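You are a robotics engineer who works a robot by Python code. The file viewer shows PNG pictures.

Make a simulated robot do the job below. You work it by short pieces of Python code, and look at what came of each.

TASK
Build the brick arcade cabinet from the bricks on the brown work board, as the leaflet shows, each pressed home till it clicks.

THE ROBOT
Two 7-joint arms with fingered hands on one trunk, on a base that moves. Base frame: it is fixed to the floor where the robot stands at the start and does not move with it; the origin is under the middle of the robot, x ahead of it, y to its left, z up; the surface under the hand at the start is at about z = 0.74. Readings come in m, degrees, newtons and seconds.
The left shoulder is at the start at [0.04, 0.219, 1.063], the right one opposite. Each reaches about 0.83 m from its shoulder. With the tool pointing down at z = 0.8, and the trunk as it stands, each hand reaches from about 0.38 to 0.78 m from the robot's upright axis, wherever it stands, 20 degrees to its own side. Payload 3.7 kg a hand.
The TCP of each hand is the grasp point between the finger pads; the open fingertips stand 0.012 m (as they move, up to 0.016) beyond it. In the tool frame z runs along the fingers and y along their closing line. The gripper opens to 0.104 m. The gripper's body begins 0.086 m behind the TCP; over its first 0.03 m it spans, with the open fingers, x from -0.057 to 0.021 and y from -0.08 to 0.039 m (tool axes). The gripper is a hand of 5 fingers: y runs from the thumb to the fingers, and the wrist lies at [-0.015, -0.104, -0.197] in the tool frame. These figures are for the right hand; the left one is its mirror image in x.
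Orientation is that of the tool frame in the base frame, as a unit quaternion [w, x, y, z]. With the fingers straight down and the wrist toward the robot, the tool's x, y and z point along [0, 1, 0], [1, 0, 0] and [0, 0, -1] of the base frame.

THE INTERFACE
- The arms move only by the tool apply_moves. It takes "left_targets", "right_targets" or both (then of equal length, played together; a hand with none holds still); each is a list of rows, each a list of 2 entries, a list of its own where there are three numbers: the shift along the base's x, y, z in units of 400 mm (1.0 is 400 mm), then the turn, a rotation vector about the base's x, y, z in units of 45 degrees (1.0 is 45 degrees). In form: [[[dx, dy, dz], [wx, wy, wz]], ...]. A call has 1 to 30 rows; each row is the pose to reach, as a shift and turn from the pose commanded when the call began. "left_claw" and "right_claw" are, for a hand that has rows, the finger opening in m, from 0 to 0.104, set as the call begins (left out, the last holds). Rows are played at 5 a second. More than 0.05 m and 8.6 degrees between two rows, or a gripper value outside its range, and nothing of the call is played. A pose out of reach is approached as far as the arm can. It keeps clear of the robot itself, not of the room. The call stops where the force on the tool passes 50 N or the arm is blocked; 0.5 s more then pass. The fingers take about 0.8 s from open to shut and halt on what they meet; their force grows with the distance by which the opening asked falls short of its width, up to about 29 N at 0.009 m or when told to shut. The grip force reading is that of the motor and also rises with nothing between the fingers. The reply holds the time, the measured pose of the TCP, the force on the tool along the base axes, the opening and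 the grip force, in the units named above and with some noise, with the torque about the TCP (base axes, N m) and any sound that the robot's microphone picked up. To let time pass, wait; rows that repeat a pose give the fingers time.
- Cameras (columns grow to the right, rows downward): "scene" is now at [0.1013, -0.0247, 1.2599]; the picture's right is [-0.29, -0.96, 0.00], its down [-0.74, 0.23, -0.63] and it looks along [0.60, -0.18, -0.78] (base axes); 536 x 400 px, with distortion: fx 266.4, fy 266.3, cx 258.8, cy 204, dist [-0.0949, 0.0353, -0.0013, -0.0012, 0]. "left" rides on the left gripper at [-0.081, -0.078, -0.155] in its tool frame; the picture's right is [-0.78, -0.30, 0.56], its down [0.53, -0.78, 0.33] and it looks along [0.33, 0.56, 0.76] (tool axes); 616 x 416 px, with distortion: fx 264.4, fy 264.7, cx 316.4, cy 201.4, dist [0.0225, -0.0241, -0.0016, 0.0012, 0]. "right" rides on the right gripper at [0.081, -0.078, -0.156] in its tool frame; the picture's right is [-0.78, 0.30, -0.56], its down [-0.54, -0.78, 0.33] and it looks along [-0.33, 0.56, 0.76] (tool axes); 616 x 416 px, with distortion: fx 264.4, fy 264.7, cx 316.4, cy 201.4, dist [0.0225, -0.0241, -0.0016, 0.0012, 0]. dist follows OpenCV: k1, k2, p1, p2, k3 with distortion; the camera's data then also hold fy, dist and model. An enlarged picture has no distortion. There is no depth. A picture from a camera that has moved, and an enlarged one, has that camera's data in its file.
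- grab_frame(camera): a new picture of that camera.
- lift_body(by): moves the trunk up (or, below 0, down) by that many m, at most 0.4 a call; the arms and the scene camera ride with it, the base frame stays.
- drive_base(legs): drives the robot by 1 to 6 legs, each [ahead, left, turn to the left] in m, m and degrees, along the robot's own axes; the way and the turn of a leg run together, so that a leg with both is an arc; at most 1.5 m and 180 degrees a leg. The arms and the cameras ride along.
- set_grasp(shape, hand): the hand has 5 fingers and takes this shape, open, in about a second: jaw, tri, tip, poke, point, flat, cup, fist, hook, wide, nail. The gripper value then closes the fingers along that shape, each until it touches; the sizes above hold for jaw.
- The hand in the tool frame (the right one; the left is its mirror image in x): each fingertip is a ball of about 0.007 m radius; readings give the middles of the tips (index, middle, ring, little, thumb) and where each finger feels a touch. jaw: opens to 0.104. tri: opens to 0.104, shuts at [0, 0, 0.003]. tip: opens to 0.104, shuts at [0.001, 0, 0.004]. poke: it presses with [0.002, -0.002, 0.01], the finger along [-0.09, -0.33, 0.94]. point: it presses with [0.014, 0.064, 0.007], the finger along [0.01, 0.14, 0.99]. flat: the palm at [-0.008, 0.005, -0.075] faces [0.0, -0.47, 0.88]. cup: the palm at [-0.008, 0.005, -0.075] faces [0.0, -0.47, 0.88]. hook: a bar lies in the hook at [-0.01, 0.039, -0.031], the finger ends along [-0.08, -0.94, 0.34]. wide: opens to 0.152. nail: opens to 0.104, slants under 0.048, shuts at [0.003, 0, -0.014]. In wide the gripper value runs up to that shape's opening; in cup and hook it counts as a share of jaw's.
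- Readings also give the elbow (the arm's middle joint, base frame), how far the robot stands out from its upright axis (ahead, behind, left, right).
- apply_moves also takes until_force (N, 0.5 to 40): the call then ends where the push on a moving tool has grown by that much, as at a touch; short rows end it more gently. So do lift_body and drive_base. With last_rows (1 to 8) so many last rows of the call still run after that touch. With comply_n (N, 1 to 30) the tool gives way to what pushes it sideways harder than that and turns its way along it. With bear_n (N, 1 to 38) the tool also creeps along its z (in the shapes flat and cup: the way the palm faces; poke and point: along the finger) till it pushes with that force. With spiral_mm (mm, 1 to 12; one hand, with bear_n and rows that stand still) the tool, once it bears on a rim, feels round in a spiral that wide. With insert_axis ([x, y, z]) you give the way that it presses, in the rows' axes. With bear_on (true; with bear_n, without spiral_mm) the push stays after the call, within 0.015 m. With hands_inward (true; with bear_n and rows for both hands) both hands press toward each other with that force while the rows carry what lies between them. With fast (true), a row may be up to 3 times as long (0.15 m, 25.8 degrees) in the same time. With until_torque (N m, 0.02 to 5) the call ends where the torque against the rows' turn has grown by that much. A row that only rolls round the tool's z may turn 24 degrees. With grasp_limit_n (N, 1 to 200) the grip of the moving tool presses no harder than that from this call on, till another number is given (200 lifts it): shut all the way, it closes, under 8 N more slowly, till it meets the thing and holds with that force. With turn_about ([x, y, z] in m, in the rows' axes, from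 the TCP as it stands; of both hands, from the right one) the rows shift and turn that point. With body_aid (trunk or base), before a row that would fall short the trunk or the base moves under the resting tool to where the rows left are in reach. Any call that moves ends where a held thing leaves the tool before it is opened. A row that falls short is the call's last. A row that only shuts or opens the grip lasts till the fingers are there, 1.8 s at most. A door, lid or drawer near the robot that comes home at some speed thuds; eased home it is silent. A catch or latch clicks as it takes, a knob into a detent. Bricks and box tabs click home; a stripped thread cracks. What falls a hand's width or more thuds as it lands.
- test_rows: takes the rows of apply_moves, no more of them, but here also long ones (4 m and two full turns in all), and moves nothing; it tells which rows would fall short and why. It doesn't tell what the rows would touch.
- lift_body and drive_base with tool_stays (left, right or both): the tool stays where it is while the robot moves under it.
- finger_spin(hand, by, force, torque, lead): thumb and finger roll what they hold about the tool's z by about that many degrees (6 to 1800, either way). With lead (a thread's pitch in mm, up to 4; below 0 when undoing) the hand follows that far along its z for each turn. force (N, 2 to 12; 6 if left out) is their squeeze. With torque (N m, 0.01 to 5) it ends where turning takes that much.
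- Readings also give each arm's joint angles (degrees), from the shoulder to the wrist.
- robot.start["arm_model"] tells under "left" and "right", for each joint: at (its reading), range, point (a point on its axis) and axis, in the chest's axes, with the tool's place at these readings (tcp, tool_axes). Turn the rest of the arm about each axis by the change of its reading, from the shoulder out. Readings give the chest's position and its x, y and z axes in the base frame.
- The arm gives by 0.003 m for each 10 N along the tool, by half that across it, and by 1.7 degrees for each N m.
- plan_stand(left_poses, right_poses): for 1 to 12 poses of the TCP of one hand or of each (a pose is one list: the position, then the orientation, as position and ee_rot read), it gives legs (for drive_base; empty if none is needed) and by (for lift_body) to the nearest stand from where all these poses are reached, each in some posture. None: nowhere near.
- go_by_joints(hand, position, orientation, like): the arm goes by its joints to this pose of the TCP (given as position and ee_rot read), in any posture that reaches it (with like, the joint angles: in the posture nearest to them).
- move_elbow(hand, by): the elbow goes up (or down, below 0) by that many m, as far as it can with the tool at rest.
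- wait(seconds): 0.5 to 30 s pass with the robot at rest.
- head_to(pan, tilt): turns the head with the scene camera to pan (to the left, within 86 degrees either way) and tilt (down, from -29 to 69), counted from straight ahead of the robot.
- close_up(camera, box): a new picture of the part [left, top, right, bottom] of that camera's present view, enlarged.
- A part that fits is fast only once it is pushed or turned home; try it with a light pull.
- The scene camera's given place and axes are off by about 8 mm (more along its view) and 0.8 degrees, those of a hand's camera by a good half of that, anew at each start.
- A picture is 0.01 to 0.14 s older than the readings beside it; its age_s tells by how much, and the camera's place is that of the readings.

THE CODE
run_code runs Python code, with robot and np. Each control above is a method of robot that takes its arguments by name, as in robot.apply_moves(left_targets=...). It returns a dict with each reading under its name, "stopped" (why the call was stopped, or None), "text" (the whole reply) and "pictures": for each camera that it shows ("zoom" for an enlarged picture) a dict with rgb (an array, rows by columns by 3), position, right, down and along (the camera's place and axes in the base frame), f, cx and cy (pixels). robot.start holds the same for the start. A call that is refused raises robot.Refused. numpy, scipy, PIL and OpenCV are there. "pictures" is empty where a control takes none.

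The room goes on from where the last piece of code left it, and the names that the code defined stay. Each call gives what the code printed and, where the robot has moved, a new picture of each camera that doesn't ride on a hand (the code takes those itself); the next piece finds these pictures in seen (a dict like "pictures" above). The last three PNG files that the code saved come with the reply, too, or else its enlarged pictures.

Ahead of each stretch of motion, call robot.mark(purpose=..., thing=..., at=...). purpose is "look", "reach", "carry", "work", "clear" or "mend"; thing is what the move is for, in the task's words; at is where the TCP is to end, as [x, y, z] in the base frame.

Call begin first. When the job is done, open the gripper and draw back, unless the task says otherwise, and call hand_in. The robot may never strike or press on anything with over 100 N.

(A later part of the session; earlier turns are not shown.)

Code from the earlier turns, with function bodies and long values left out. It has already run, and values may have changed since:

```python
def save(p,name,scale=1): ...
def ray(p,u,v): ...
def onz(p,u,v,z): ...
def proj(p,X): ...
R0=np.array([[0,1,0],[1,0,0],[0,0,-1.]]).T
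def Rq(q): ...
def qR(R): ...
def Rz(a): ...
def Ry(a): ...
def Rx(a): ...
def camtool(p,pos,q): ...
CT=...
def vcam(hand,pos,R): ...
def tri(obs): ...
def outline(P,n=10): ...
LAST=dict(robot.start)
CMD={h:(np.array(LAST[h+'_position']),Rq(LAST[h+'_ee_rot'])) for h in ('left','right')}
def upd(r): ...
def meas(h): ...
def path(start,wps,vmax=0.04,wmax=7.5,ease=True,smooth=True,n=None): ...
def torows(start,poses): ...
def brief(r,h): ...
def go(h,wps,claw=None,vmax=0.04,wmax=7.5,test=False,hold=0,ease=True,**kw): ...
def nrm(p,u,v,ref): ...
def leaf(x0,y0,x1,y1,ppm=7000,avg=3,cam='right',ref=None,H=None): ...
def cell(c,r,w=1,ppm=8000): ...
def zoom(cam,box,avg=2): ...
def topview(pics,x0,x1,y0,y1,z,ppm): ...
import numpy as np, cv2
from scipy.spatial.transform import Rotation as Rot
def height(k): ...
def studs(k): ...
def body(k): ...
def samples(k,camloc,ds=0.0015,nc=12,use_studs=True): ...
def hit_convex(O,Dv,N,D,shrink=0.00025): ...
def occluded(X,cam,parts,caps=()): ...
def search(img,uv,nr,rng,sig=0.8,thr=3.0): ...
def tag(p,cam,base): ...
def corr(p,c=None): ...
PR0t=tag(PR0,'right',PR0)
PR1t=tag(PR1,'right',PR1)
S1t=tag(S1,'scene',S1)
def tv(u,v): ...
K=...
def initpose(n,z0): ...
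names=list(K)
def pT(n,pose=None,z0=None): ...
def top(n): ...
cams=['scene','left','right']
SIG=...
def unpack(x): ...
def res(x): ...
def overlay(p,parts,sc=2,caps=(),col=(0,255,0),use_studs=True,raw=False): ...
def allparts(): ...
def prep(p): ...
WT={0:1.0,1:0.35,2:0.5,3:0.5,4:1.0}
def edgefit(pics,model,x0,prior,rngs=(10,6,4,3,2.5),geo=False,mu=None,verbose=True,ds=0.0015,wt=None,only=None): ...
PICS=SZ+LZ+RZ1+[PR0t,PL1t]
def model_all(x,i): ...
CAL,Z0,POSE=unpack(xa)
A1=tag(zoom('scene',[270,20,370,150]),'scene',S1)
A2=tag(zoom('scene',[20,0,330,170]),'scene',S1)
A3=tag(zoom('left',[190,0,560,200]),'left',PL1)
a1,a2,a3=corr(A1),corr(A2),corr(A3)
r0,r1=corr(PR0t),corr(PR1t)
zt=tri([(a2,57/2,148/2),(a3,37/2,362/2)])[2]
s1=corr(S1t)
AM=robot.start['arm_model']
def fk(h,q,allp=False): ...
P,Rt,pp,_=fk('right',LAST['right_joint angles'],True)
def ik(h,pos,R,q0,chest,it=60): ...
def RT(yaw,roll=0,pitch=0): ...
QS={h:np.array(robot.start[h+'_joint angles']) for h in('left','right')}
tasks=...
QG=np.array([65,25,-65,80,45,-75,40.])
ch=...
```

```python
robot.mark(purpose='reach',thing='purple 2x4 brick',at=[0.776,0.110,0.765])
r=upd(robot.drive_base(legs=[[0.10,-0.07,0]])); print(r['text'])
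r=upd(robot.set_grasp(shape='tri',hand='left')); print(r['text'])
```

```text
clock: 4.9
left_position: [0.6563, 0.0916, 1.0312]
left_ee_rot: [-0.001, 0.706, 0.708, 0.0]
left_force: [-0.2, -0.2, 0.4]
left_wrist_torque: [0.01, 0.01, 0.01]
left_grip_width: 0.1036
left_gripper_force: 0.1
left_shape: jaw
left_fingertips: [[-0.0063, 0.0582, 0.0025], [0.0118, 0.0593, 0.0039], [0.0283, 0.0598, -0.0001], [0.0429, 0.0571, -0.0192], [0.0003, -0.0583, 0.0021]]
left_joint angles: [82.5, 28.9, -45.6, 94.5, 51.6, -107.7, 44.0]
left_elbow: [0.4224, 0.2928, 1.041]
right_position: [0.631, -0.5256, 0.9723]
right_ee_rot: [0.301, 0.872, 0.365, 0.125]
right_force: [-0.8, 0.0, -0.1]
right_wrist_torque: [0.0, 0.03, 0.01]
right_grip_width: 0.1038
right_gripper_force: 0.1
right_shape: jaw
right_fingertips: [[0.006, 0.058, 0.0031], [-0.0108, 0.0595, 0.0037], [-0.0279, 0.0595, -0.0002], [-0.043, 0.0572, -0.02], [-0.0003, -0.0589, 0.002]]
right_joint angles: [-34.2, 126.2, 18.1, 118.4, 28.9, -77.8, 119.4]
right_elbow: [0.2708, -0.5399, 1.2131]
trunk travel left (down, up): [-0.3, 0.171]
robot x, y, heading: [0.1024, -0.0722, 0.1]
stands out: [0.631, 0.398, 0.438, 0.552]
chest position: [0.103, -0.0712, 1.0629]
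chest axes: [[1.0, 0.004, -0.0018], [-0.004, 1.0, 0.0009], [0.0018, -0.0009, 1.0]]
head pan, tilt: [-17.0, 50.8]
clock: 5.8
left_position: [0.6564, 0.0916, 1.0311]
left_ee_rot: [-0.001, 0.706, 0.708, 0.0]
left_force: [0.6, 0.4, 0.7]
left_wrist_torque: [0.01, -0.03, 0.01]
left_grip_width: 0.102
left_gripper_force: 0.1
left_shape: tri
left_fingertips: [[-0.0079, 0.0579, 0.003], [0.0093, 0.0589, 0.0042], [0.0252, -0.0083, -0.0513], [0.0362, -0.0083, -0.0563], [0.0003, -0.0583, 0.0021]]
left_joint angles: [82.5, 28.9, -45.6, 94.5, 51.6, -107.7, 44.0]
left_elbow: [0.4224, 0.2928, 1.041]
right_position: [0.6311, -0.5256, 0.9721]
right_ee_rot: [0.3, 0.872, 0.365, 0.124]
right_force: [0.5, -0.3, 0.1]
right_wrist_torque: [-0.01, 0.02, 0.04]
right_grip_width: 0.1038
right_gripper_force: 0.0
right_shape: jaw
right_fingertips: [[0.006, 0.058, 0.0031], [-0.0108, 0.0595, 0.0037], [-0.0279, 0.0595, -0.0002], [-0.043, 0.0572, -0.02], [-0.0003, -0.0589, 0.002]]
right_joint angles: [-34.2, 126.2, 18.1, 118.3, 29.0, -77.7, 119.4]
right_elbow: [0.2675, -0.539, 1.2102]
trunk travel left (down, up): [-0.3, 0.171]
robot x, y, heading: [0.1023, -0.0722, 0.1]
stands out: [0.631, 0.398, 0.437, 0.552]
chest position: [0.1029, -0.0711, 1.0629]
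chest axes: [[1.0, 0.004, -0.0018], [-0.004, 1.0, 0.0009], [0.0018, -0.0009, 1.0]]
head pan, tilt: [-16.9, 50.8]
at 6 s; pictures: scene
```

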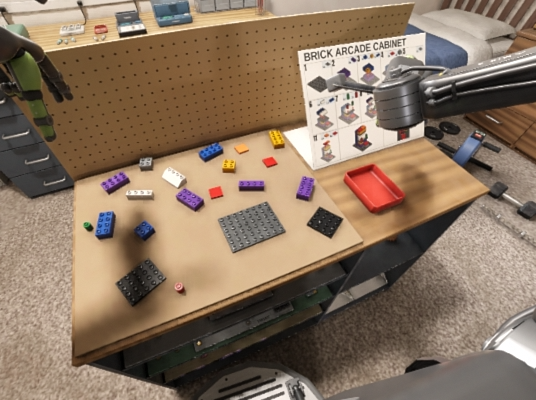

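```python
src3=r'''
BASEP={}
def grab(cam):
    p=robot.grab_frame(camera=cam)['pictures'][cam];BASEP[cam]=p;return tag(p,cam,p)
def zat(cam,X,half=None,size=0.06,avg=2):
    b=BASEP[cam];q=corr(tag(b,cam,b));u,v=proj(q,X)[0];H,W=b['rgb'].shape[:2]
    if half is None: half=size*b['f']/np.linalg.norm(np.array(X)-q['position'])
    hw=max(half*W/H,W/12);hh=hw*H/W
    u=np.clip(u,hw,W-hw);v=np.clip(v,hh,H-hh)
    return tag(zoom(cam,[u-hw,v-hh,u+hw,v+hh],avg),cam,b)
def tcp(h,p=None):
    p=BASEP[h] if p is None else p
    t,C=CT[h];Rc=np.stack([p['right'],p['down'],p['along']],1) if 'B' not in p else p['B']
    R=Rot.from_matrix(Rc@C.T).as_matrix();return np.array(p['position'])-R@t,R
def handcaps(h,pose=None):
    p,R=tcp(h) if pose is None else pose;F=np.array(LAST[h+'_fingertips']);s=1 if h=='right' else -1;c=[]
    for i in range(4):
        kn=np.array([s*(0.008-0.017*i),0.028,-0.085]);mid=np.array([F[i][0],max(F[i][1],0.02)+0.015,-0.045])
        c+=[(F[i],mid,0.0095),(mid,kn,0.012)]
    c+=[(F[4],np.array([0,F[4][1]*0.6-0.025,-0.05]),0.0105),(np.array([0,F[4][1]*0.6-0.025,-0.05]),np.array([0,-0.045,-0.095]),0.016)]
    return [(p+R@a,p+R@b,r) for a,b,r in c]
OBS=[]
def observe(p,q,parts,keys,caps=(),rng=3,loc=None,view=None):
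    """store edge points of a picture; q is the camera as now estimated"""
    H,Wd=p['rgb'].shape[:2];o=[]
    for j,(k,t,R) in enumerate(parts):
        if keys[j] is None: continue
        dist=np.linalg.norm(t-q['position'])
        if (t-q['position'])@q['along']<0.3*dist: continue
        ppm=p['f']/dist;P,T,W=samples(k,(q['position']-t)@R,max(0.0015,2.5/ppm),use_studs=ppm>1800);X=t+P@R.T;uv=proj(q,X)
        idx=np.where((uv[:,0]>4)&(uv[:,1]>4)&(uv[:,0]<Wd-5)&(uv[:,1]<H-5))[0]
        if len(idx): idx=idx[~occluded(X[idx],q['position'],parts,caps)]
        if len(idx)<8: continue
        tg=proj(q,X[idx]+1e-4*T[idx]@R.T)-uv[idx];tg/=np.linalg.norm(tg,axis=1)[:,None]+1e-12;nr=np.stack([tg[:,1],-tg[:,0]],1)
        off,ok,g=search(prep(p),uv[idx],nr,rng if p['f']>600 else 2)
        t0,R0_=pT(keys[j].split('#')[0]);Pl=(X[idx]-t0)@R0_
        w=np.array([WT[t] for t in W[idx]])*ok*np.clip(g/10,0.3,1)
        o.append((keys[j],Pl,uv[idx]+off[:,None]*nr,nr,w))
    g={k:v for k,v in p.items() if k not in('rgb','sm')}
    OBS.append(dict(p=g,o=o,view=view or (p['cam'],)+tuple(np.round(p['position'],4))))
KP={}
def bundle(iters=3,sv=(0.0003,0.0007)):
    global Z0
    keys=sorted({o[0] for v in OBS for o in v['o']});views=sorted({v['view'] for v in OBS},key=str)
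    for k in keys: KP.setdefault(k,POSE[k.split('#')[0]].copy())
    ic={c:6*i for i,c in enumerate(cams)};ik_={k:19+3*i for i,k in enumerate(keys)};n0=19+3*len(keys);iv={v:n0+6*i for i,v in enumerate(views)}
    pr=np.r_[np.concatenate([SIG[c] for c in cams]),0.02,np.tile([.02,.02,10],len(keys)),np.tile([sv[0]]*3+[sv[1]]*3,len(views))]
    x=np.r_[np.concatenate([CAL[c] for c in cams]),Z0,np.concatenate([KP[k] for k in keys]),np.concatenate([VC.get(v,np.zeros(6)) for v in views])];mu=x.copy();mu[:18]=0;mu[n0:]=0
    for it in range(iters):
        A=np.diag(1/pr**2);b=-(x-mu)/pr**2;med=[]
        for v in OBS:
            if not v['o']: continue
            p=v['p'];a=ic[p['cam']];a2=iv[v['view']];c=x[a:a+6]+x[a2:a2+6];q=corr(p,c);qs=[corr(p,c+1e-6*np.eye(6)[i]) for i in range(6)];es=[]
            for key,Pl,uv,nr,w in v['o']:
                j=ik_[key];Rp=Rz(x[j+2]);L=Pl@Rp.T;X=np.r_[x[j:j+2],x[18]]+L;f=lambda q,X:(proj(q,X)*nr).sum(1);f0=f(q,X);e=(uv*nr).sum(1)-f0
                Jc=np.stack([(f(qq,X)-f0)/1e-6 for qq in qs],1);Jx=np.stack([(f(q,X+1e-6*np.eye(3)[i])-f0)/1e-6 for i in range(3)],1)
                Jy=np.radians(1)*(-L[:,1]*Jx[:,0]+L[:,0]*Jx[:,1]);J=np.c_[Jc,Jc,Jx,Jy];ii=np.r_[a:a+6,a2:a2+6,j,j+1,18,j+2]
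                ww=w/(1+(e/(0.7 if it else 2))**2)/8;A[np.ix_(ii,ii)]+=(J*ww[:,None]).T@J;b[ii]+=(J*ww[:,None]).T@e;es.append(e[w>0])
            med.append(round(float(np.median(np.abs(np.concatenate(es)))),2))
        x=x+np.linalg.solve(A,b)
    for c in cams: CAL[c]=x[ic[c]:ic[c]+6].copy()
    Z0=x[18]
    for k in keys:
        KP[k]=x[ik_[k]:ik_[k]+3].copy()
        if CUR.get(k.split('#')[0])==k: POSE[k.split('#')[0]]=KP[k].copy()
    for v in views: VC[v]=x[iv[v]:iv[v]+6].copy()
    sd=np.sqrt(np.diag(np.linalg.inv(A)))
    print('med',med[-12:],'Z0',round(Z0,4),'+-',round(sd[18],4))
    for c in cams: print(' ',c,np.round(CAL[c]*1000,1),'sd',np.round(sd[ic[c]:ic[c]+6]*1000,1))
VC={};CUR={n:n for n in names}
BUILT=[]   # (name, local position, local yaw) on the base plate
LOOSE=[n for n in names if n!='base']
def world(basepose=None):
    t,R=pT('base',basepose);parts=[(K['base'],t,R)];keys=[CUR['base']]
    for n,l,yw in BUILT: parts.append((K[n],t+R@l,R@Rz(yw)));keys.append(CUR['base'])
    for n in LOOSE: parts.append((K[n],)+pT(n));keys.append(CUR[n])
    return parts,keys
def addview(pics,caps=(),rngs=(12,8,5,3),skip=()):
    parts,keys=world();keys=[None if k.split('#')[0] in skip else k for k in keys];cam=pics[0]['cam']
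    m=lambda x,i:(corr(pics[i],CAL[cam]+x),parts,caps)
    x,sd,rep=edgefit(pics,m,np.zeros(6),[.003]*3+[.006]*3,rngs=rngs,only=[j for j,k in enumerate(keys) if k])
    print('view offset',np.round(x*1000,1))
    for i,p in enumerate(pics): observe(p,m(x,i)[0],parts,keys,caps)
    return x
'''
exec(src3)
CT={'left':(np.array([-0.0812,-0.0781,-0.1552]),CT['left'][1]),'right':(np.array([0.0812,-0.0781,-0.1552]),CT['right'][1])}
Cl=np.array([[-0.7758,0.5349,0.3347],[-0.2957,-0.7767,0.5562],[0.5575,0.3326,0.7606]]);Cl=Rot.from_matrix(Cl).as_matrix()
CT['left']=(CT['left'][0],Cl); CT['right']=(CT['right'][0],np.diag([-1,1,1])@Cl@np.diag([-1,1,1]))
print(CT['right'])
parts,keys=world()
for p in PICS[:-1]: observe(p,corr(p),parts,keys,rng=4)
bundle()
sc=grab('scene'); P3=lambda n:np.r_[POSE[n][:2],Z0+0.01]
zs=[zat('scene',P3(n),size=0.07) for n in('base','pC','ws','oT','pA','p45','bA')]
addview(zs)
lf=grab('left'); zl=[zat('left',P3(n),size=0.045) for n in('base','pC','g2','ws','pB','bA','b2','y2','ps','bB','w1')]
addview(zl,handcaps('left'))
bundle()
print(tcp('left')[0],meas('left')[0])
save(overlay(lf,world()[0],2,handcaps('left'),use_studs=False),'a.png')
```

```text
(array([ 0.0812, -0.0781, -0.1552]), array([[-0.77577334, -0.53494427, -0.33467947],
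       [ 0.2956112 , -0.77668264,  0.55621768],
       [-0.55748519,  0.33256385,  0.7606652 ]]))
med [0.16, 0.29, 0.22, 0.45, 0.19, 0.28, 0.16, 0.52, 0.22, 0.45, 0.24, 0.31] Z0 0.7492 +- 0.0019
  scene [ 5.9 -3.6 14.   4.4 10.3  9.8] sd [1.8 1.7 1.6 1.  1.8 2.1]
  left [-1.4 -1.1  0.7  1.7 -1.7 -3.8] sd [2.3 1.8 1.1 1.8 1.7 2.1]
  right [ -1.9   2.9  -7.5  -1.6  -5.9 -10.7] sd [1.2 2.  1.7 2.1 3.  2.8]
fit: [(0, 1702, 0.25, 0.97), (1, 961, 0.23, 0.92), (2, 1540, 0.22, 0.91), (3, 1251, 0.22, 0.96), (4, 1082, 0.29, 0.93), (5, 821, 0.41, 0.83), (6, 884, 0.32, 0.86)]
view offset [0.1 0.4 0.1 0.5 0.1 0.1]
fit: [(0, 208, 0.4, 0.86), (1, 510, 0.28, 0.9), (2, 386, 0.25, 0.93), (3, 395, 0.26, 0.9), (4, 466, 0.34, 0.88), (5, 511, 0.68, 0.74), (6, 245, 0.92, 0.55), (7, 413, 0.19, 0.97), (8, 231, 0.21, 0.97), (9, 449, 0.26, 0.97), (10, 448, 0.33, 0.91)]
view offset [-0.2  0.6  1.5  2.  -1.5  2.2]
med [0.28, 0.58, 0.24, 0.21, 0.27, 0.36, 0.6, 0.62, 0.14, 0.13, 0.23, 0.26] Z0 0.7493 +- 0.0018
  scene [ 4.9 -4.2 14.2  4.4 12.5 11.1] sd [1.7 1.6 1.5 0.7 1.4 1.6]
  left [-1.8 -1.4  2.2  4.3 -0.7 -2. ] sd [2.3 1.5 1.  1.4 1.3 1.6]
  right [-1.6  2.9 -7.1 -2.  -5.  -9.3] sd [1.1 2.  1.6 2.1 2.9 2.4]
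[0.65465414 0.09119922 1.03283651] [0.6564 0.0916 1.0311]
at 6 s; pictures: a.png
```

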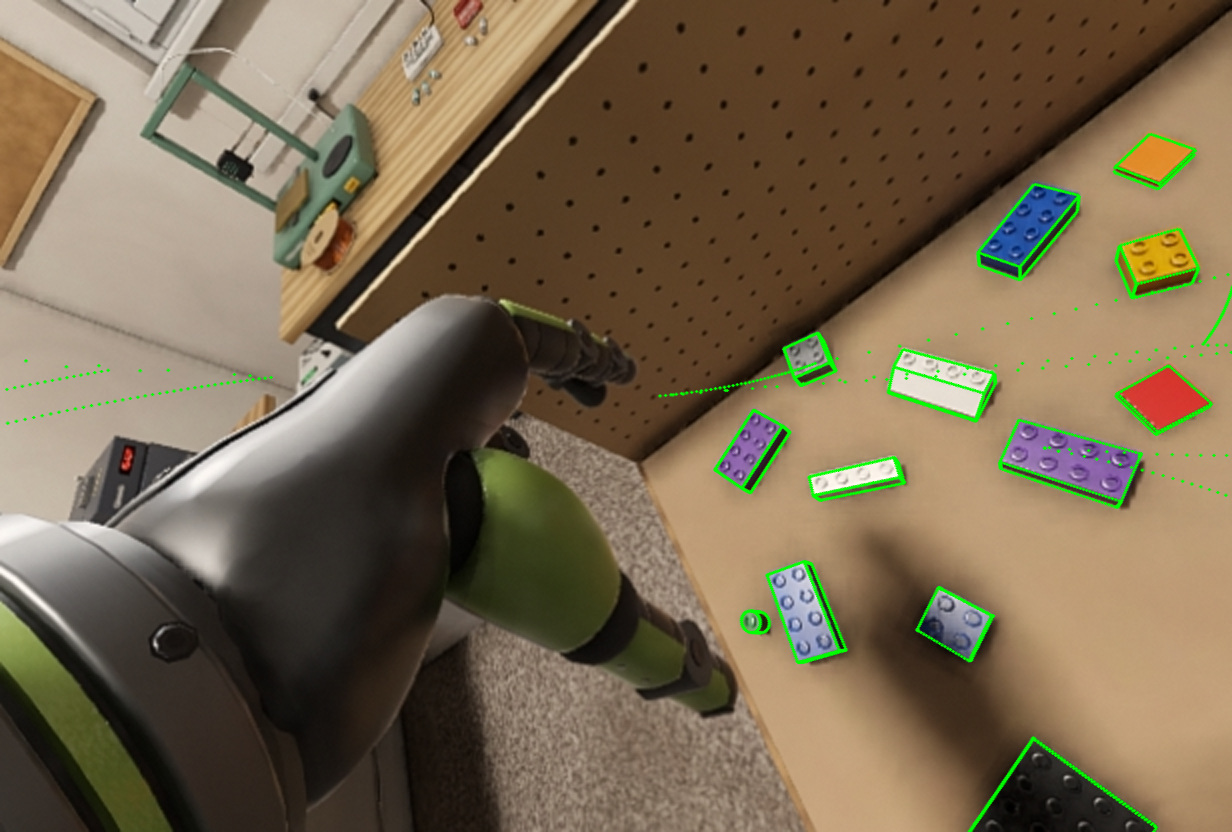

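```python
_proj=proj
def proj(p,X):
    uv=_proj(p,X);D=np.atleast_2d(X)-np.array(p['position']);c=(D@p['along'])/np.linalg.norm(D,axis=1)
    uv[c<0.5]=-1e4;return uv
def sync(h):
    p=grab(h);CMD[h]=tcp(h);return p
def ypr(R): return np.round(Rot.from_matrix(R@R0.T).as_euler('xyz',degrees=True),2)
sync('left');sync('right')
x,y,yw=POSE['pC'];print(POSE['pC'])
tgt=np.array([x,y,Z0+0.065])
robot.mark(purpose='reach',thing='purple 2x4 brick',at=[x,y,Z0+0.02])
r=go('left',[(tgt,RT(yw+90))],claw=0.05)
lf=sync('left');print(CMD['left'][0]-tgt,ypr(CMD['left'][1]),r['left_fingertips'])
save(overlay(lf,world()[0],2,handcaps('left'),use_studs=False),'a.png')
sc=grab('scene');save(zat('scene',CMD['left'][0]+[0,0,0.03],size=0.12),'b.png',2)
```

```text
[  0.77778741   0.1093291  -60.87569102]
t=8.7 stop=None left pos=[0.7784 0.1092 0.8139] rpy=[ 0.   0.  28.8] F=[-1.1, -0.3, 0.5] T=[-0.02, 0.02, 0.03] w=0.0496 gf=0.1 {}
[ 0.00137611  0.00019272 -0.00070293] [-0.1  -0.06 28.81] [[-0.0093, 0.0324, 0.0037], [0.0084, 0.0321, 0.0043], [0.0245, -0.0071, -0.0547], [0.0359, -0.009, -0.0624], [0.0001, -0.0329, 0.0036]]
at 9 s; pictures: scene, a.png, b.png
```

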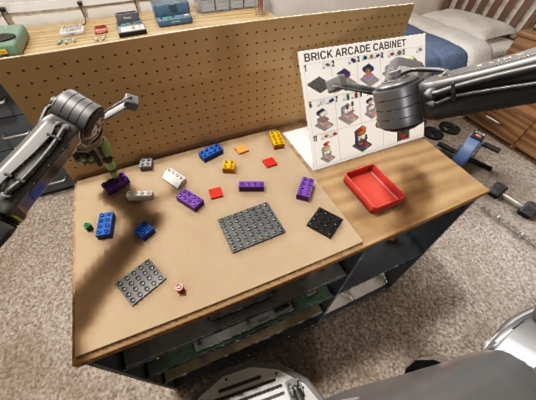

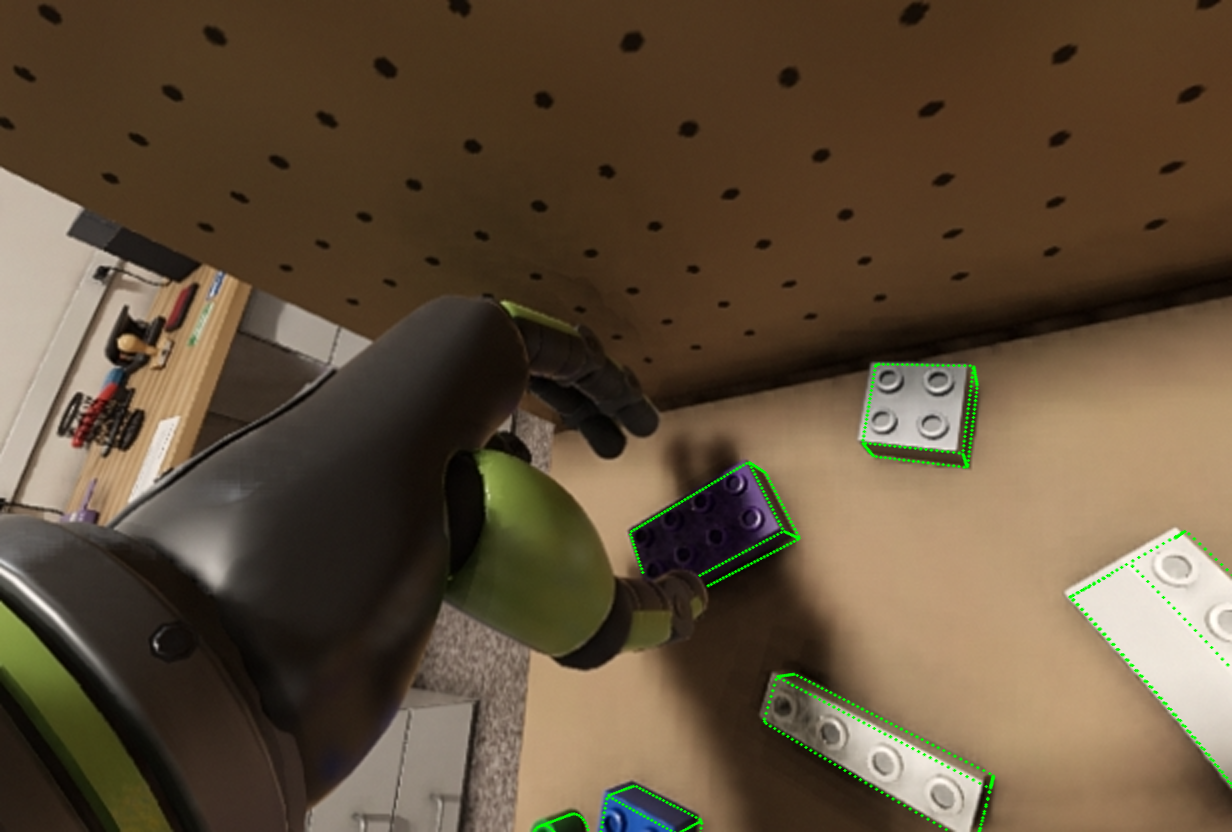

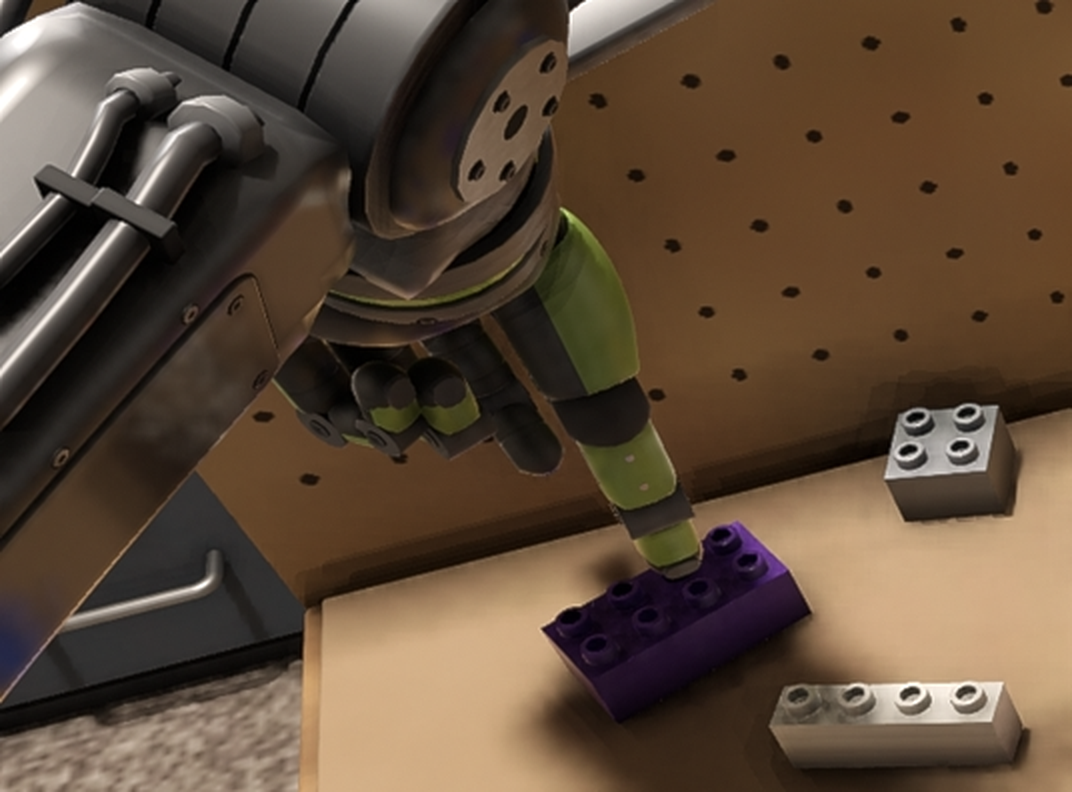

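```python
zl=[zat('left',P3(n),size=0.035) for n in('pC','g2','ws','w1')]
addview(zl,handcaps('left'));bundle();print(POSE['pC'])
def tipov(h,z,sc=2,im=None):
    p,R=tcp(h);q=corr(z);im=cv2.resize(z['rgb'],None,fx=sc,fy=sc,interpolation=cv2.INTER_CUBIC) if im is None else im
    for f in LAST[h+'_fingertips']:
        c=p+R@np.array(f);d=c-q['position'];d/=np.linalg.norm(d);a=np.cross(d,[0,0,1]);a/=np.linalg.norm(a);b=np.cross(d,a)
        for t in np.arange(24)*np.pi/12:
            u=proj(q,c+0.007*(np.cos(t)*a+np.sin(t)*b))[0];cv2.circle(im,tuple(((u+0.5)*sc).astype(int)),1,(255,0,0),-1)
    return im
z=zat('left',CMD['left'][0],size=0.045,avg=4);z['rgb']=(255*(z['rgb']/255.)**0.6).astype(np.uint8)
save(tipov('left',z),'a.png')
```

```text
fit: [(0, 341, 0.52, 0.77), (1, 244, 1.18, 0.32), (2, 112, 0.52, 0.64), (3, 266, 0.8, 0.57)]
view offset [-0.6  0.7 -1.2  0.4  5.3 -2. ]
med [0.24, 0.27, 0.69, 0.71, 0.13, 0.14, 0.22, 0.26, 0.4, 0.63, 0.68, 0.74] Z0 0.7499 +- 0.0013
  scene [ 4.3 -3.8 12.8  4.2 11.   9.4] sd [0.9 1.1 1.  0.7 0.9 1. ]
  left [-3.5 -0.   1.4  2.5 -1.1 -3.1] sd [1.2 0.8 0.8 1.  0.9 1.1]
  right [ -1.9   2.2  -8.6  -1.5  -7.  -11.2] sd [1.1 1.4 1.  2.  2.6 1.9]
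[  0.77644526   0.11180335 -60.76769954]
at 9 s; pictures: a.png
```

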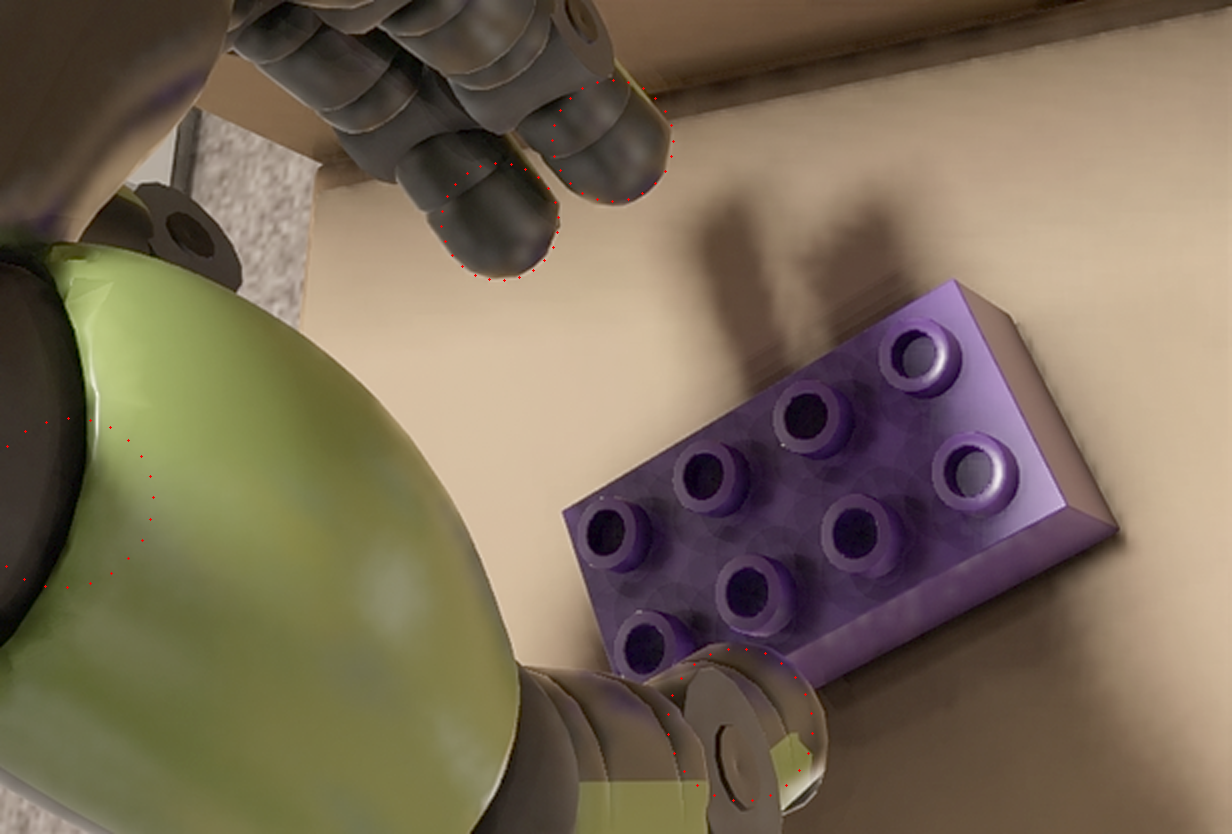

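```python
def grip(h,w,n=1,**kw):
    r=upd(robot.apply_moves(**{h+'_targets':[[[0,0,0],[0,0,0]]]*n,h+'_claw':w},**kw));brief(r,h);return r
x,y,yw=POSE['pC'];tgt=np.array([x,y,Z0+0.0175])
r=go('left',[(tgt,RT(yw+90))],vmax=0.02)
sync('left');print(CMD['left'][0]-tgt,ypr(CMD['left'][1]))
if r['stopped'] is None:
    r=grip('left',0.0);print(r['text'])
    sync('left');z=zat('left',CMD['left'][0],size=0.045,avg=3);z['rgb']=(255*(z['rgb']/255.)**0.6).astype(np.uint8)
    save(tipov('left',z,im=overlay(z,world()[0],2,handcaps('left'))),'a.png')
```

```text
t=9.8 stop=None left pos=[0.7752 0.1126 0.7663] rpy=[ 0.1 -0.1 29.5] F=[-0.1, -0.4, 0.4] T=[-0.02, 0.0, -0.01] w=0.0496 gf=0.0 {}
[-7.22026316e-04  9.07231951e-04  7.87250550e-05] [-0.03  0.03 29.46]
t=11.4 stop=None left pos=[0.7758 0.1132 0.7758] rpy=[-0.1 -0.5 29.6] F=[3.2, 1.9, 12.0] T=[0.04, -0.08, 0.02] w=0.016 gf=6.2 {}
clock: 11.4
left_position: [0.7758, 0.1132, 0.7758]
left_ee_rot: [0.003, 0.503, 0.864, 0.003]
left_force: [3.2, 1.9, 12.0]
left_mean force: [1.03, 0.8, 3.24]
left_wrist_torque: [0.04, -0.08, 0.02]
left_grip_width: 0.016
left_gripper_force: 6.2
left_shape: tri
left_fingertips: [[-0.0088, 0.0099, 0.0042], [0.0095, 0.0133, 0.0037], [0.0245, -0.0071, -0.0547], [0.0359, -0.009, -0.0624], [0.0003, -0.0182, 0.0036]]
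left_joint angles: [66.1, 17.1, -59.7, 60.0, 25.1, -80.0, 65.1]
left_elbow: [0.4271, 0.2264, 0.9499]
right_position: [0.6305, -0.5258, 0.9721]
right_ee_rot: [0.301, 0.872, 0.365, 0.125]
right_force: [0.5, 0.9, -0.2]
right_mean force: [0.11, 0.09, 0.16]
right_wrist_torque: [-0.02, 0.0, -0.02]
right_grip_width: 0.1038
right_gripper_force: 0.1
right_shape: jaw
right_fingertips: [[0.006, 0.058, 0.0031], [-0.0108, 0.0595, 0.0037], [-0.0279, 0.0595, -0.0002], [-0.043, 0.0572, -0.02], [-0.0003, -0.0589, 0.002]]
right_joint angles: [-34.7, 126.3, 18.2, 118.3, 28.8, -77.8, 119.7]
right_elbow: [0.2675, -0.5398, 1.2141]
left joints allow a turn about the tool's z of: [90.0, -40.0]
trunk travel left (down, up): [-0.3, 0.171]
robot x, y, heading: [0.1023, -0.0722, 0.1]
stands out: [0.722, 0.398, 0.374, 0.552]
chest position: [0.1018, -0.0701, 1.0634]
chest axes: [[1.0, 0.0041, -0.0007], [-0.0041, 1.0, 0.0012], [0.0007, -0.0012, 1.0]]
head pan, tilt: [-17.0, 50.8]
at 11 s; pictures: scene, a.png
```

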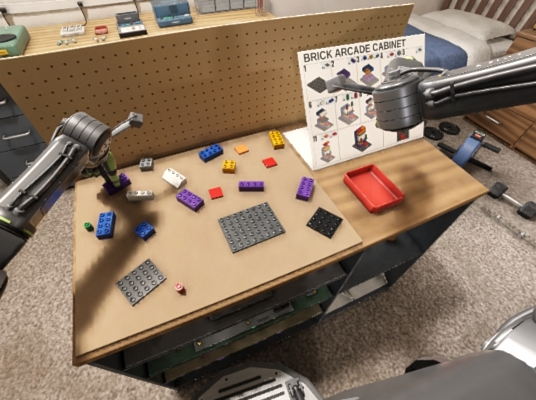

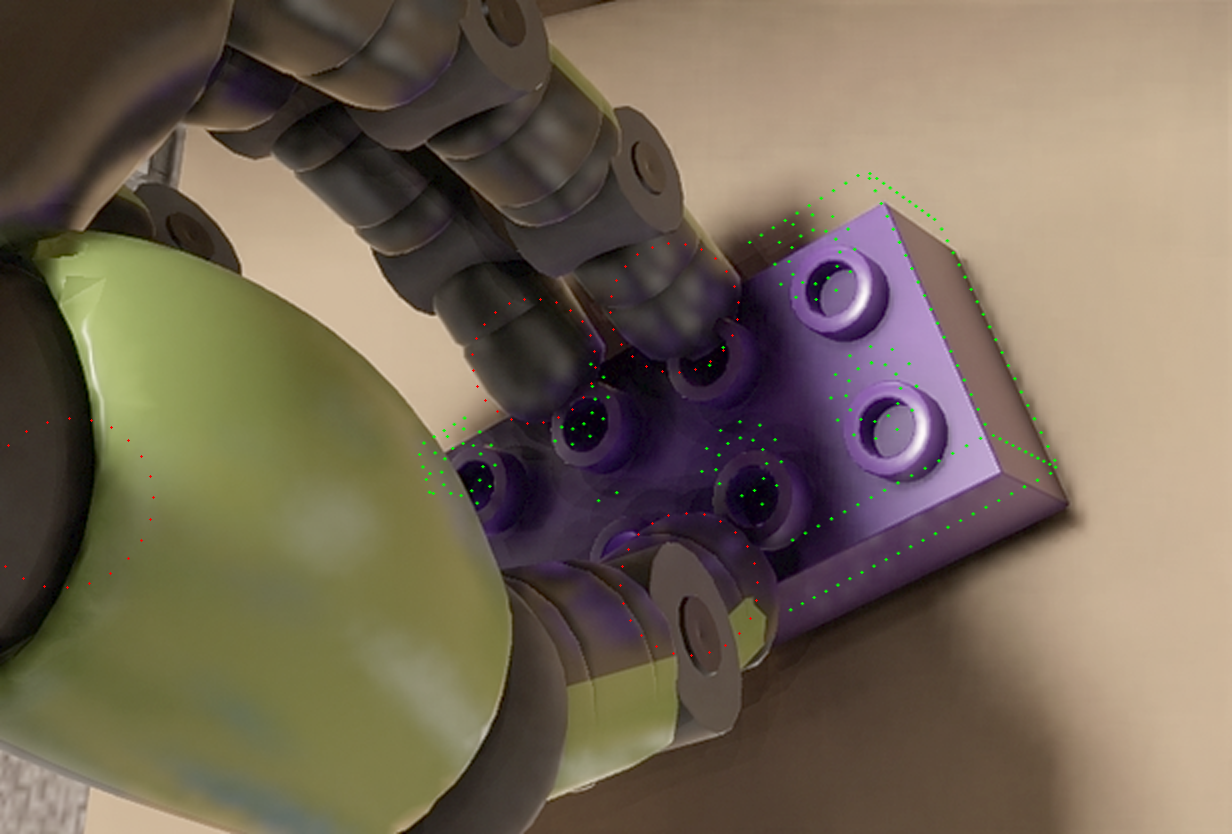

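```python
print(CMD['left'][0],ypr(CMD['left'][1]))
def fit6(z,k,t,R,others=(),caps=(),rngs=(25,15,8,4,3),pri=(.004,.004,.002,.05,.05,.05),verbose=True):
    zs=z if isinstance(z,list) else [z];qs=[corr(a) for a in zs];c=t+R@np.array([0,0,height(k)*0.7])
    def pose(x):
        dR=Rot.from_rotvec(x[3:]).as_matrix();return c+x[:3]+dR@(t-c),dR@R
    m=lambda x,i:(qs[i],[(k,)+pose(x)]+list(others),caps)
    x,sd,rep=edgefit(zs,m,np.zeros(6),pri,rngs=rngs,only=[0],verbose=verbose)
    return pose(x)+(sd,)
def eul(R): return np.round(Rot.from_matrix(R).as_euler('xyz',degrees=True),2)
z=zat('left',CMD['left'][0],size=0.045,avg=3);z['rgb']=(255*(z['rgb']/255.)**0.6).astype(np.uint8)
t,R=pT('pC');p,Rt=CMD['left']
t1,R1,sd=fit6(z,K['pC'],t-0.004*Rt[:,1],R,caps=handcaps('left'))
print(t1,eul(R1),sd,'in tool',Rt.T@(t1-p))
save(tipov('left',z,im=overlay(z,[(K['pC'],t1,R1)],2,handcaps('left'))),'a.png')
grab('scene');zs=zat('scene',CMD['left'][0],size=0.05,avg=3);zs['rgb']=(255*(zs['rgb']/255.)**0.6).astype(np.uint8)
save(tipov('left',zs,im=overlay(zs,[(K['pC'],t1,R1)],2,handcaps('left'))),'b.png')
print(robot.test_rows(left_targets=[[[0,0,0],[0,0,0]]]))
```

```text
[0.777666   0.11555908 0.77461757] [-0.16 -0.33 29.46]
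fit: [(0, 221, 0.28, 0.91)]
[0.77401175 0.11107724 0.74825009] [-1.400e-01  3.000e-02 -6.231e+01] [0.00018554 0.00033155 0.00064532 0.00885616 0.00946057 0.00497436] in tool [-0.00202987 -0.00553681  0.02634213]
{'stopped': None, 'text': 'every row is in reach\nleft fingertips at the last pose, as now bent (base frame): [[0.788, 0.11, 0.764], [0.782, 0.127, 0.764], [0.757, 0.131, 0.823], [0.75, 0.14, 0.83], [0.759, 0.103, 0.765]]', 'every row is in reach': '', 'left fingertips at the last pose, as now bent (base frame)': [[0.788, 0.11, 0.764], [0.782, 0.127, 0.764], [0.757, 0.131, 0.823], [0.75, 0.14, 0.83], [0.759, 0.103, 0.765]], 'pictures': {}}
at 11 s; pictures: scene, a.png, b.png
```

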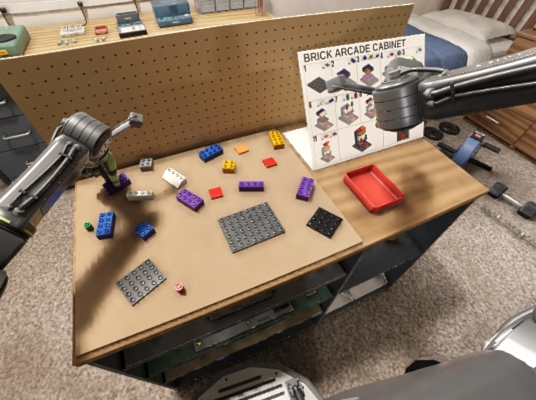

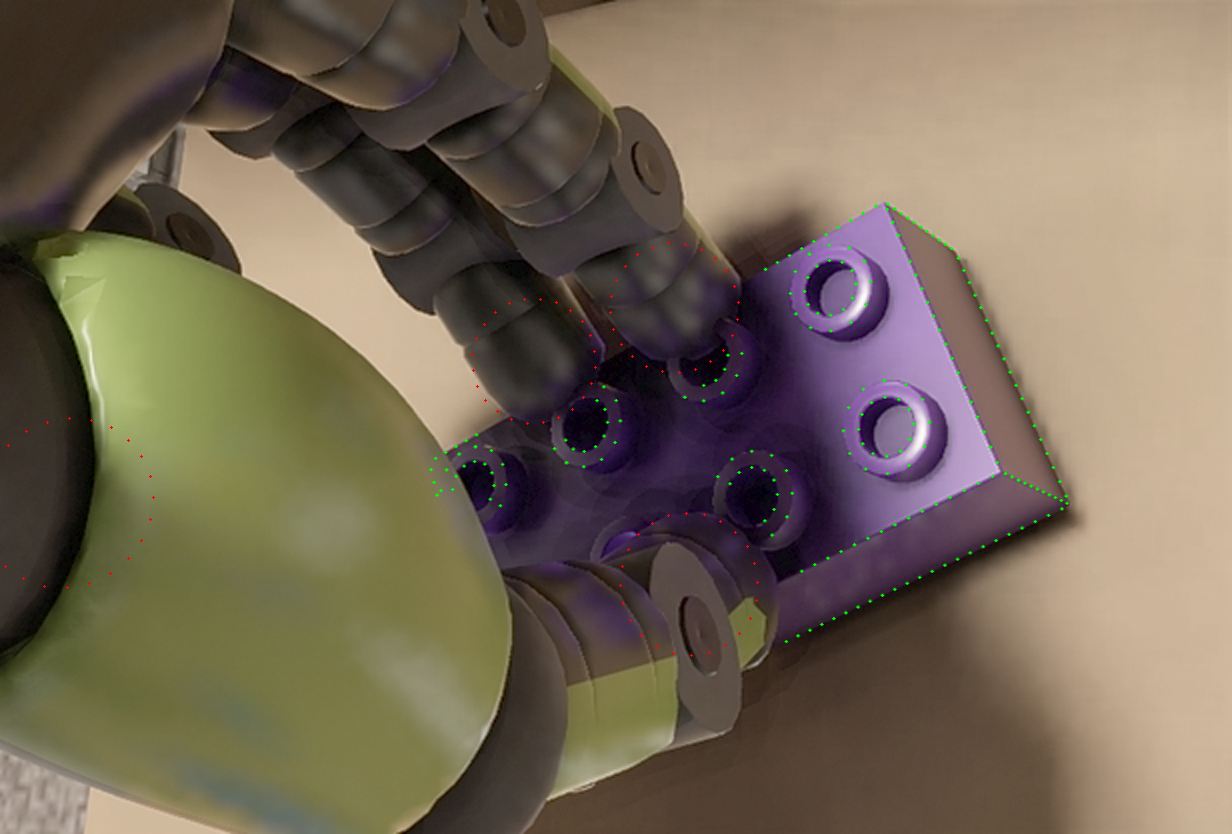

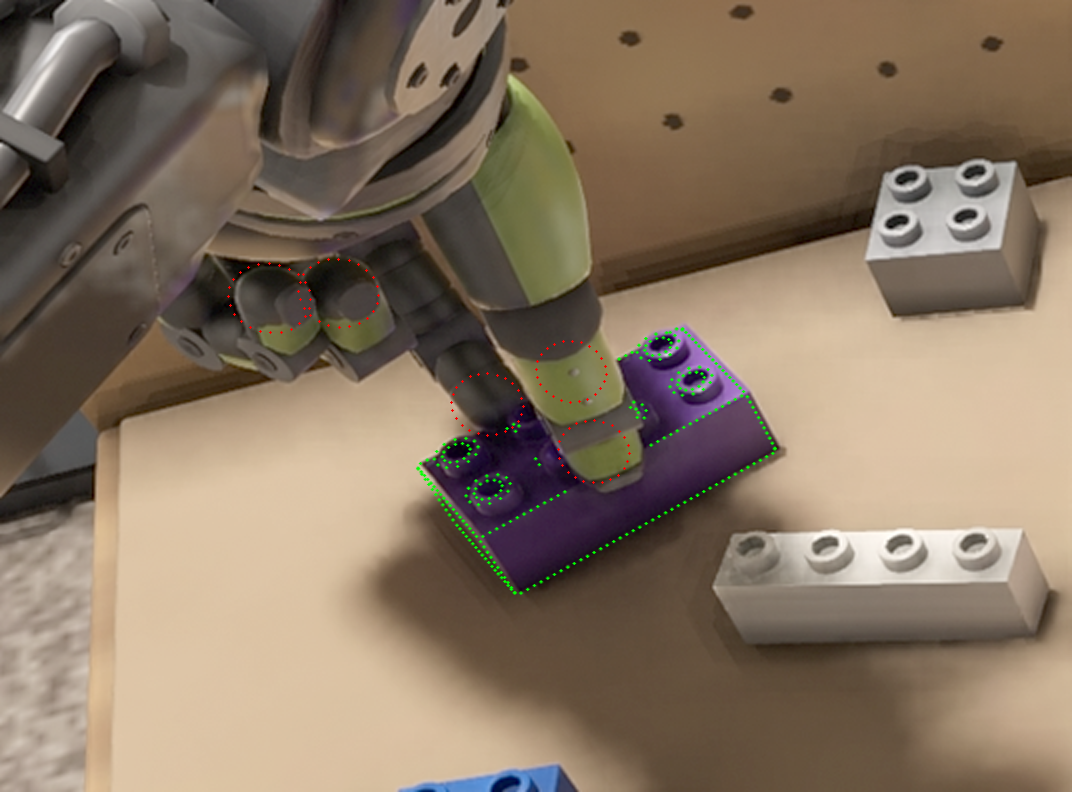

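```python
robot.mark(purpose='mend',thing='purple 2x4 brick',at=[0.774,0.111,0.765])
r=upd(robot.apply_moves(left_targets=[[[0,0,0.007/0.4],[0,0,0]]]*2,left_claw=0.048));brief(r,'left')
sync('left');print(CMD['left'][0],ypr(CMD['left'][1]),r['left_fingertips'])
def gam(z,g=0.6):
    z=dict(z);z['rgb']=(255*(z['rgb']/255.)**g).astype(np.uint8);z.pop('sm',None);return z
z=gam(zat('left',CMD['left'][0]+[0,0,-0.01],size=0.045,avg=3))
t1,R1,sd=fit6(z,K['pC'],t1,R1,caps=handcaps('left'));print(t1,eul(R1))
save(tipov('left',z,im=overlay(z,[(K['pC'],t1,R1)],2,handcaps('left'))),'a.png')
```

```text
t=12.3 stop=None left pos=[0.7756 0.1112 0.7749] rpy=[ 0.4  0.1 29.3] F=[-0.1, 0.6, -0.9] T=[0.01, 0.0, 0.03] w=0.0459 gf=0.0 {}
[0.7757233  0.11370789 0.77532348] [ 0.28  0.05 29.49] [[-0.0086, 0.0311, 0.0041], [0.0097, 0.0314, 0.004], [0.0245, -0.0071, -0.0547], [0.0359, -0.009, -0.0624], [-0.0003, -0.0322, 0.0024]]
fit: [(0, 333, 0.27, 0.92)]
[0.77290018 0.11064216 0.74917812] [ 9.000e-02  4.000e-02 -6.415e+01]
at 12 s; pictures: scene, a.png
```

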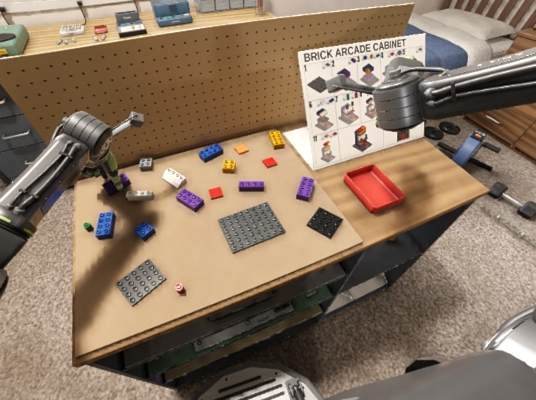

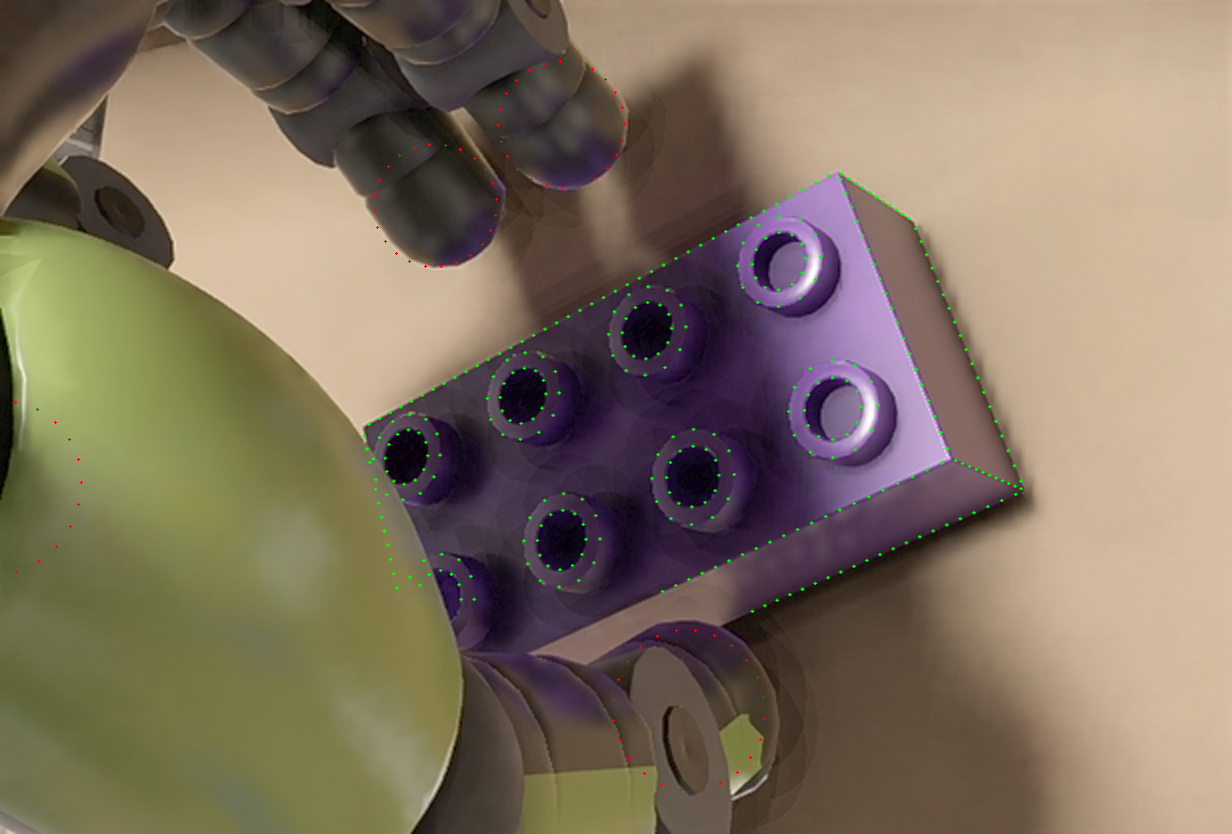

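```python
def moved(n,t,R):
    i=int(CUR[n].split('#')[1])+1 if '#' in CUR[n] else 1
    CUR[n]=f'{n}#{i}';POSE[n]=np.array([t[0],t[1],eul(R)[2]]);KP[CUR[n]]=POSE[n].copy()
moved('pC',t1,R1)
x,y,yw=POSE['pC'];tgt=np.array([x,y,0.7645])
r=go('left',[(tgt,RT(yw+90))],vmax=0.006)
sync('left');print(CMD['left'][0]-tgt,ypr(CMD['left'][1]))
r=grip('left',0.0,grasp_limit_n=10);print(r['left_fingertips'],r['left_mean force'],[l for l in r['text'].split('\n') if 'touch' in l or 'feel' in l])
sync('left');print(CMD['left'][0]-tgt,ypr(CMD['left'][1]))
z=gam(zat('left',CMD['left'][0],size=0.045,avg=3))
t1,R1,sd=fit6(z,K['pC'],t1,R1,caps=handcaps('left'));p,Rt=CMD['left'];print(t1,eul(R1),'in tool',Rt.T@(t1-p))
save(tipov('left',z,im=overlay(z,[(K['pC'],t1,R1)],2,handcaps('left'))),'a.png')
```

```text
t=13.5 stop=None left pos=[0.7724 0.1104 0.7636] rpy=[ 0.  0. 26.] F=[-0.5, 0.2, 0.1] T=[0.02, 0.0, -0.02] w=0.0474 gf=0.1 {}
[-0.00029756  0.00024754 -0.00087485] [ 0.08  0.07 25.75]
t=14.8 stop=None left pos=[0.7732 0.1104 0.768 ] rpy=[-0.  -0.4 26. ] F=[1.9, 1.1, 4.2] T=[-0.03, 0.08, 0.0] w=0.0162 gf=0.2 {'left_touch': [[-0.0093, 0.0131, 0.0061], None, None, None, [0.0002, -0.0197, 0.0044]]}
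[[-0.0106, 0.016, 0.0059], [0.0089, 0.0165, 0.0053], [0.0245, -0.0071, -0.0547], [0.0359, -0.009, -0.0624], [0.0003, -0.0228, 0.0035]] [0.32, 0.4, 1.78] ['left_touch: [[-0.0093, 0.0131, 0.0061], -, -, -, [0.0002, -0.0197, 0.0044]]']
[0.00074705 0.00052493 0.00434757] [-0.13 -0.32 25.99]
fit: [(0, 276, 0.25, 0.83)]
[0.77131337 0.10944497 0.74973049] [ 1.100e-01 -2.000e-02 -6.578e+01] in tool [-0.00048041 -0.00295885  0.01910209]
at 15 s; pictures: scene, a.png
```

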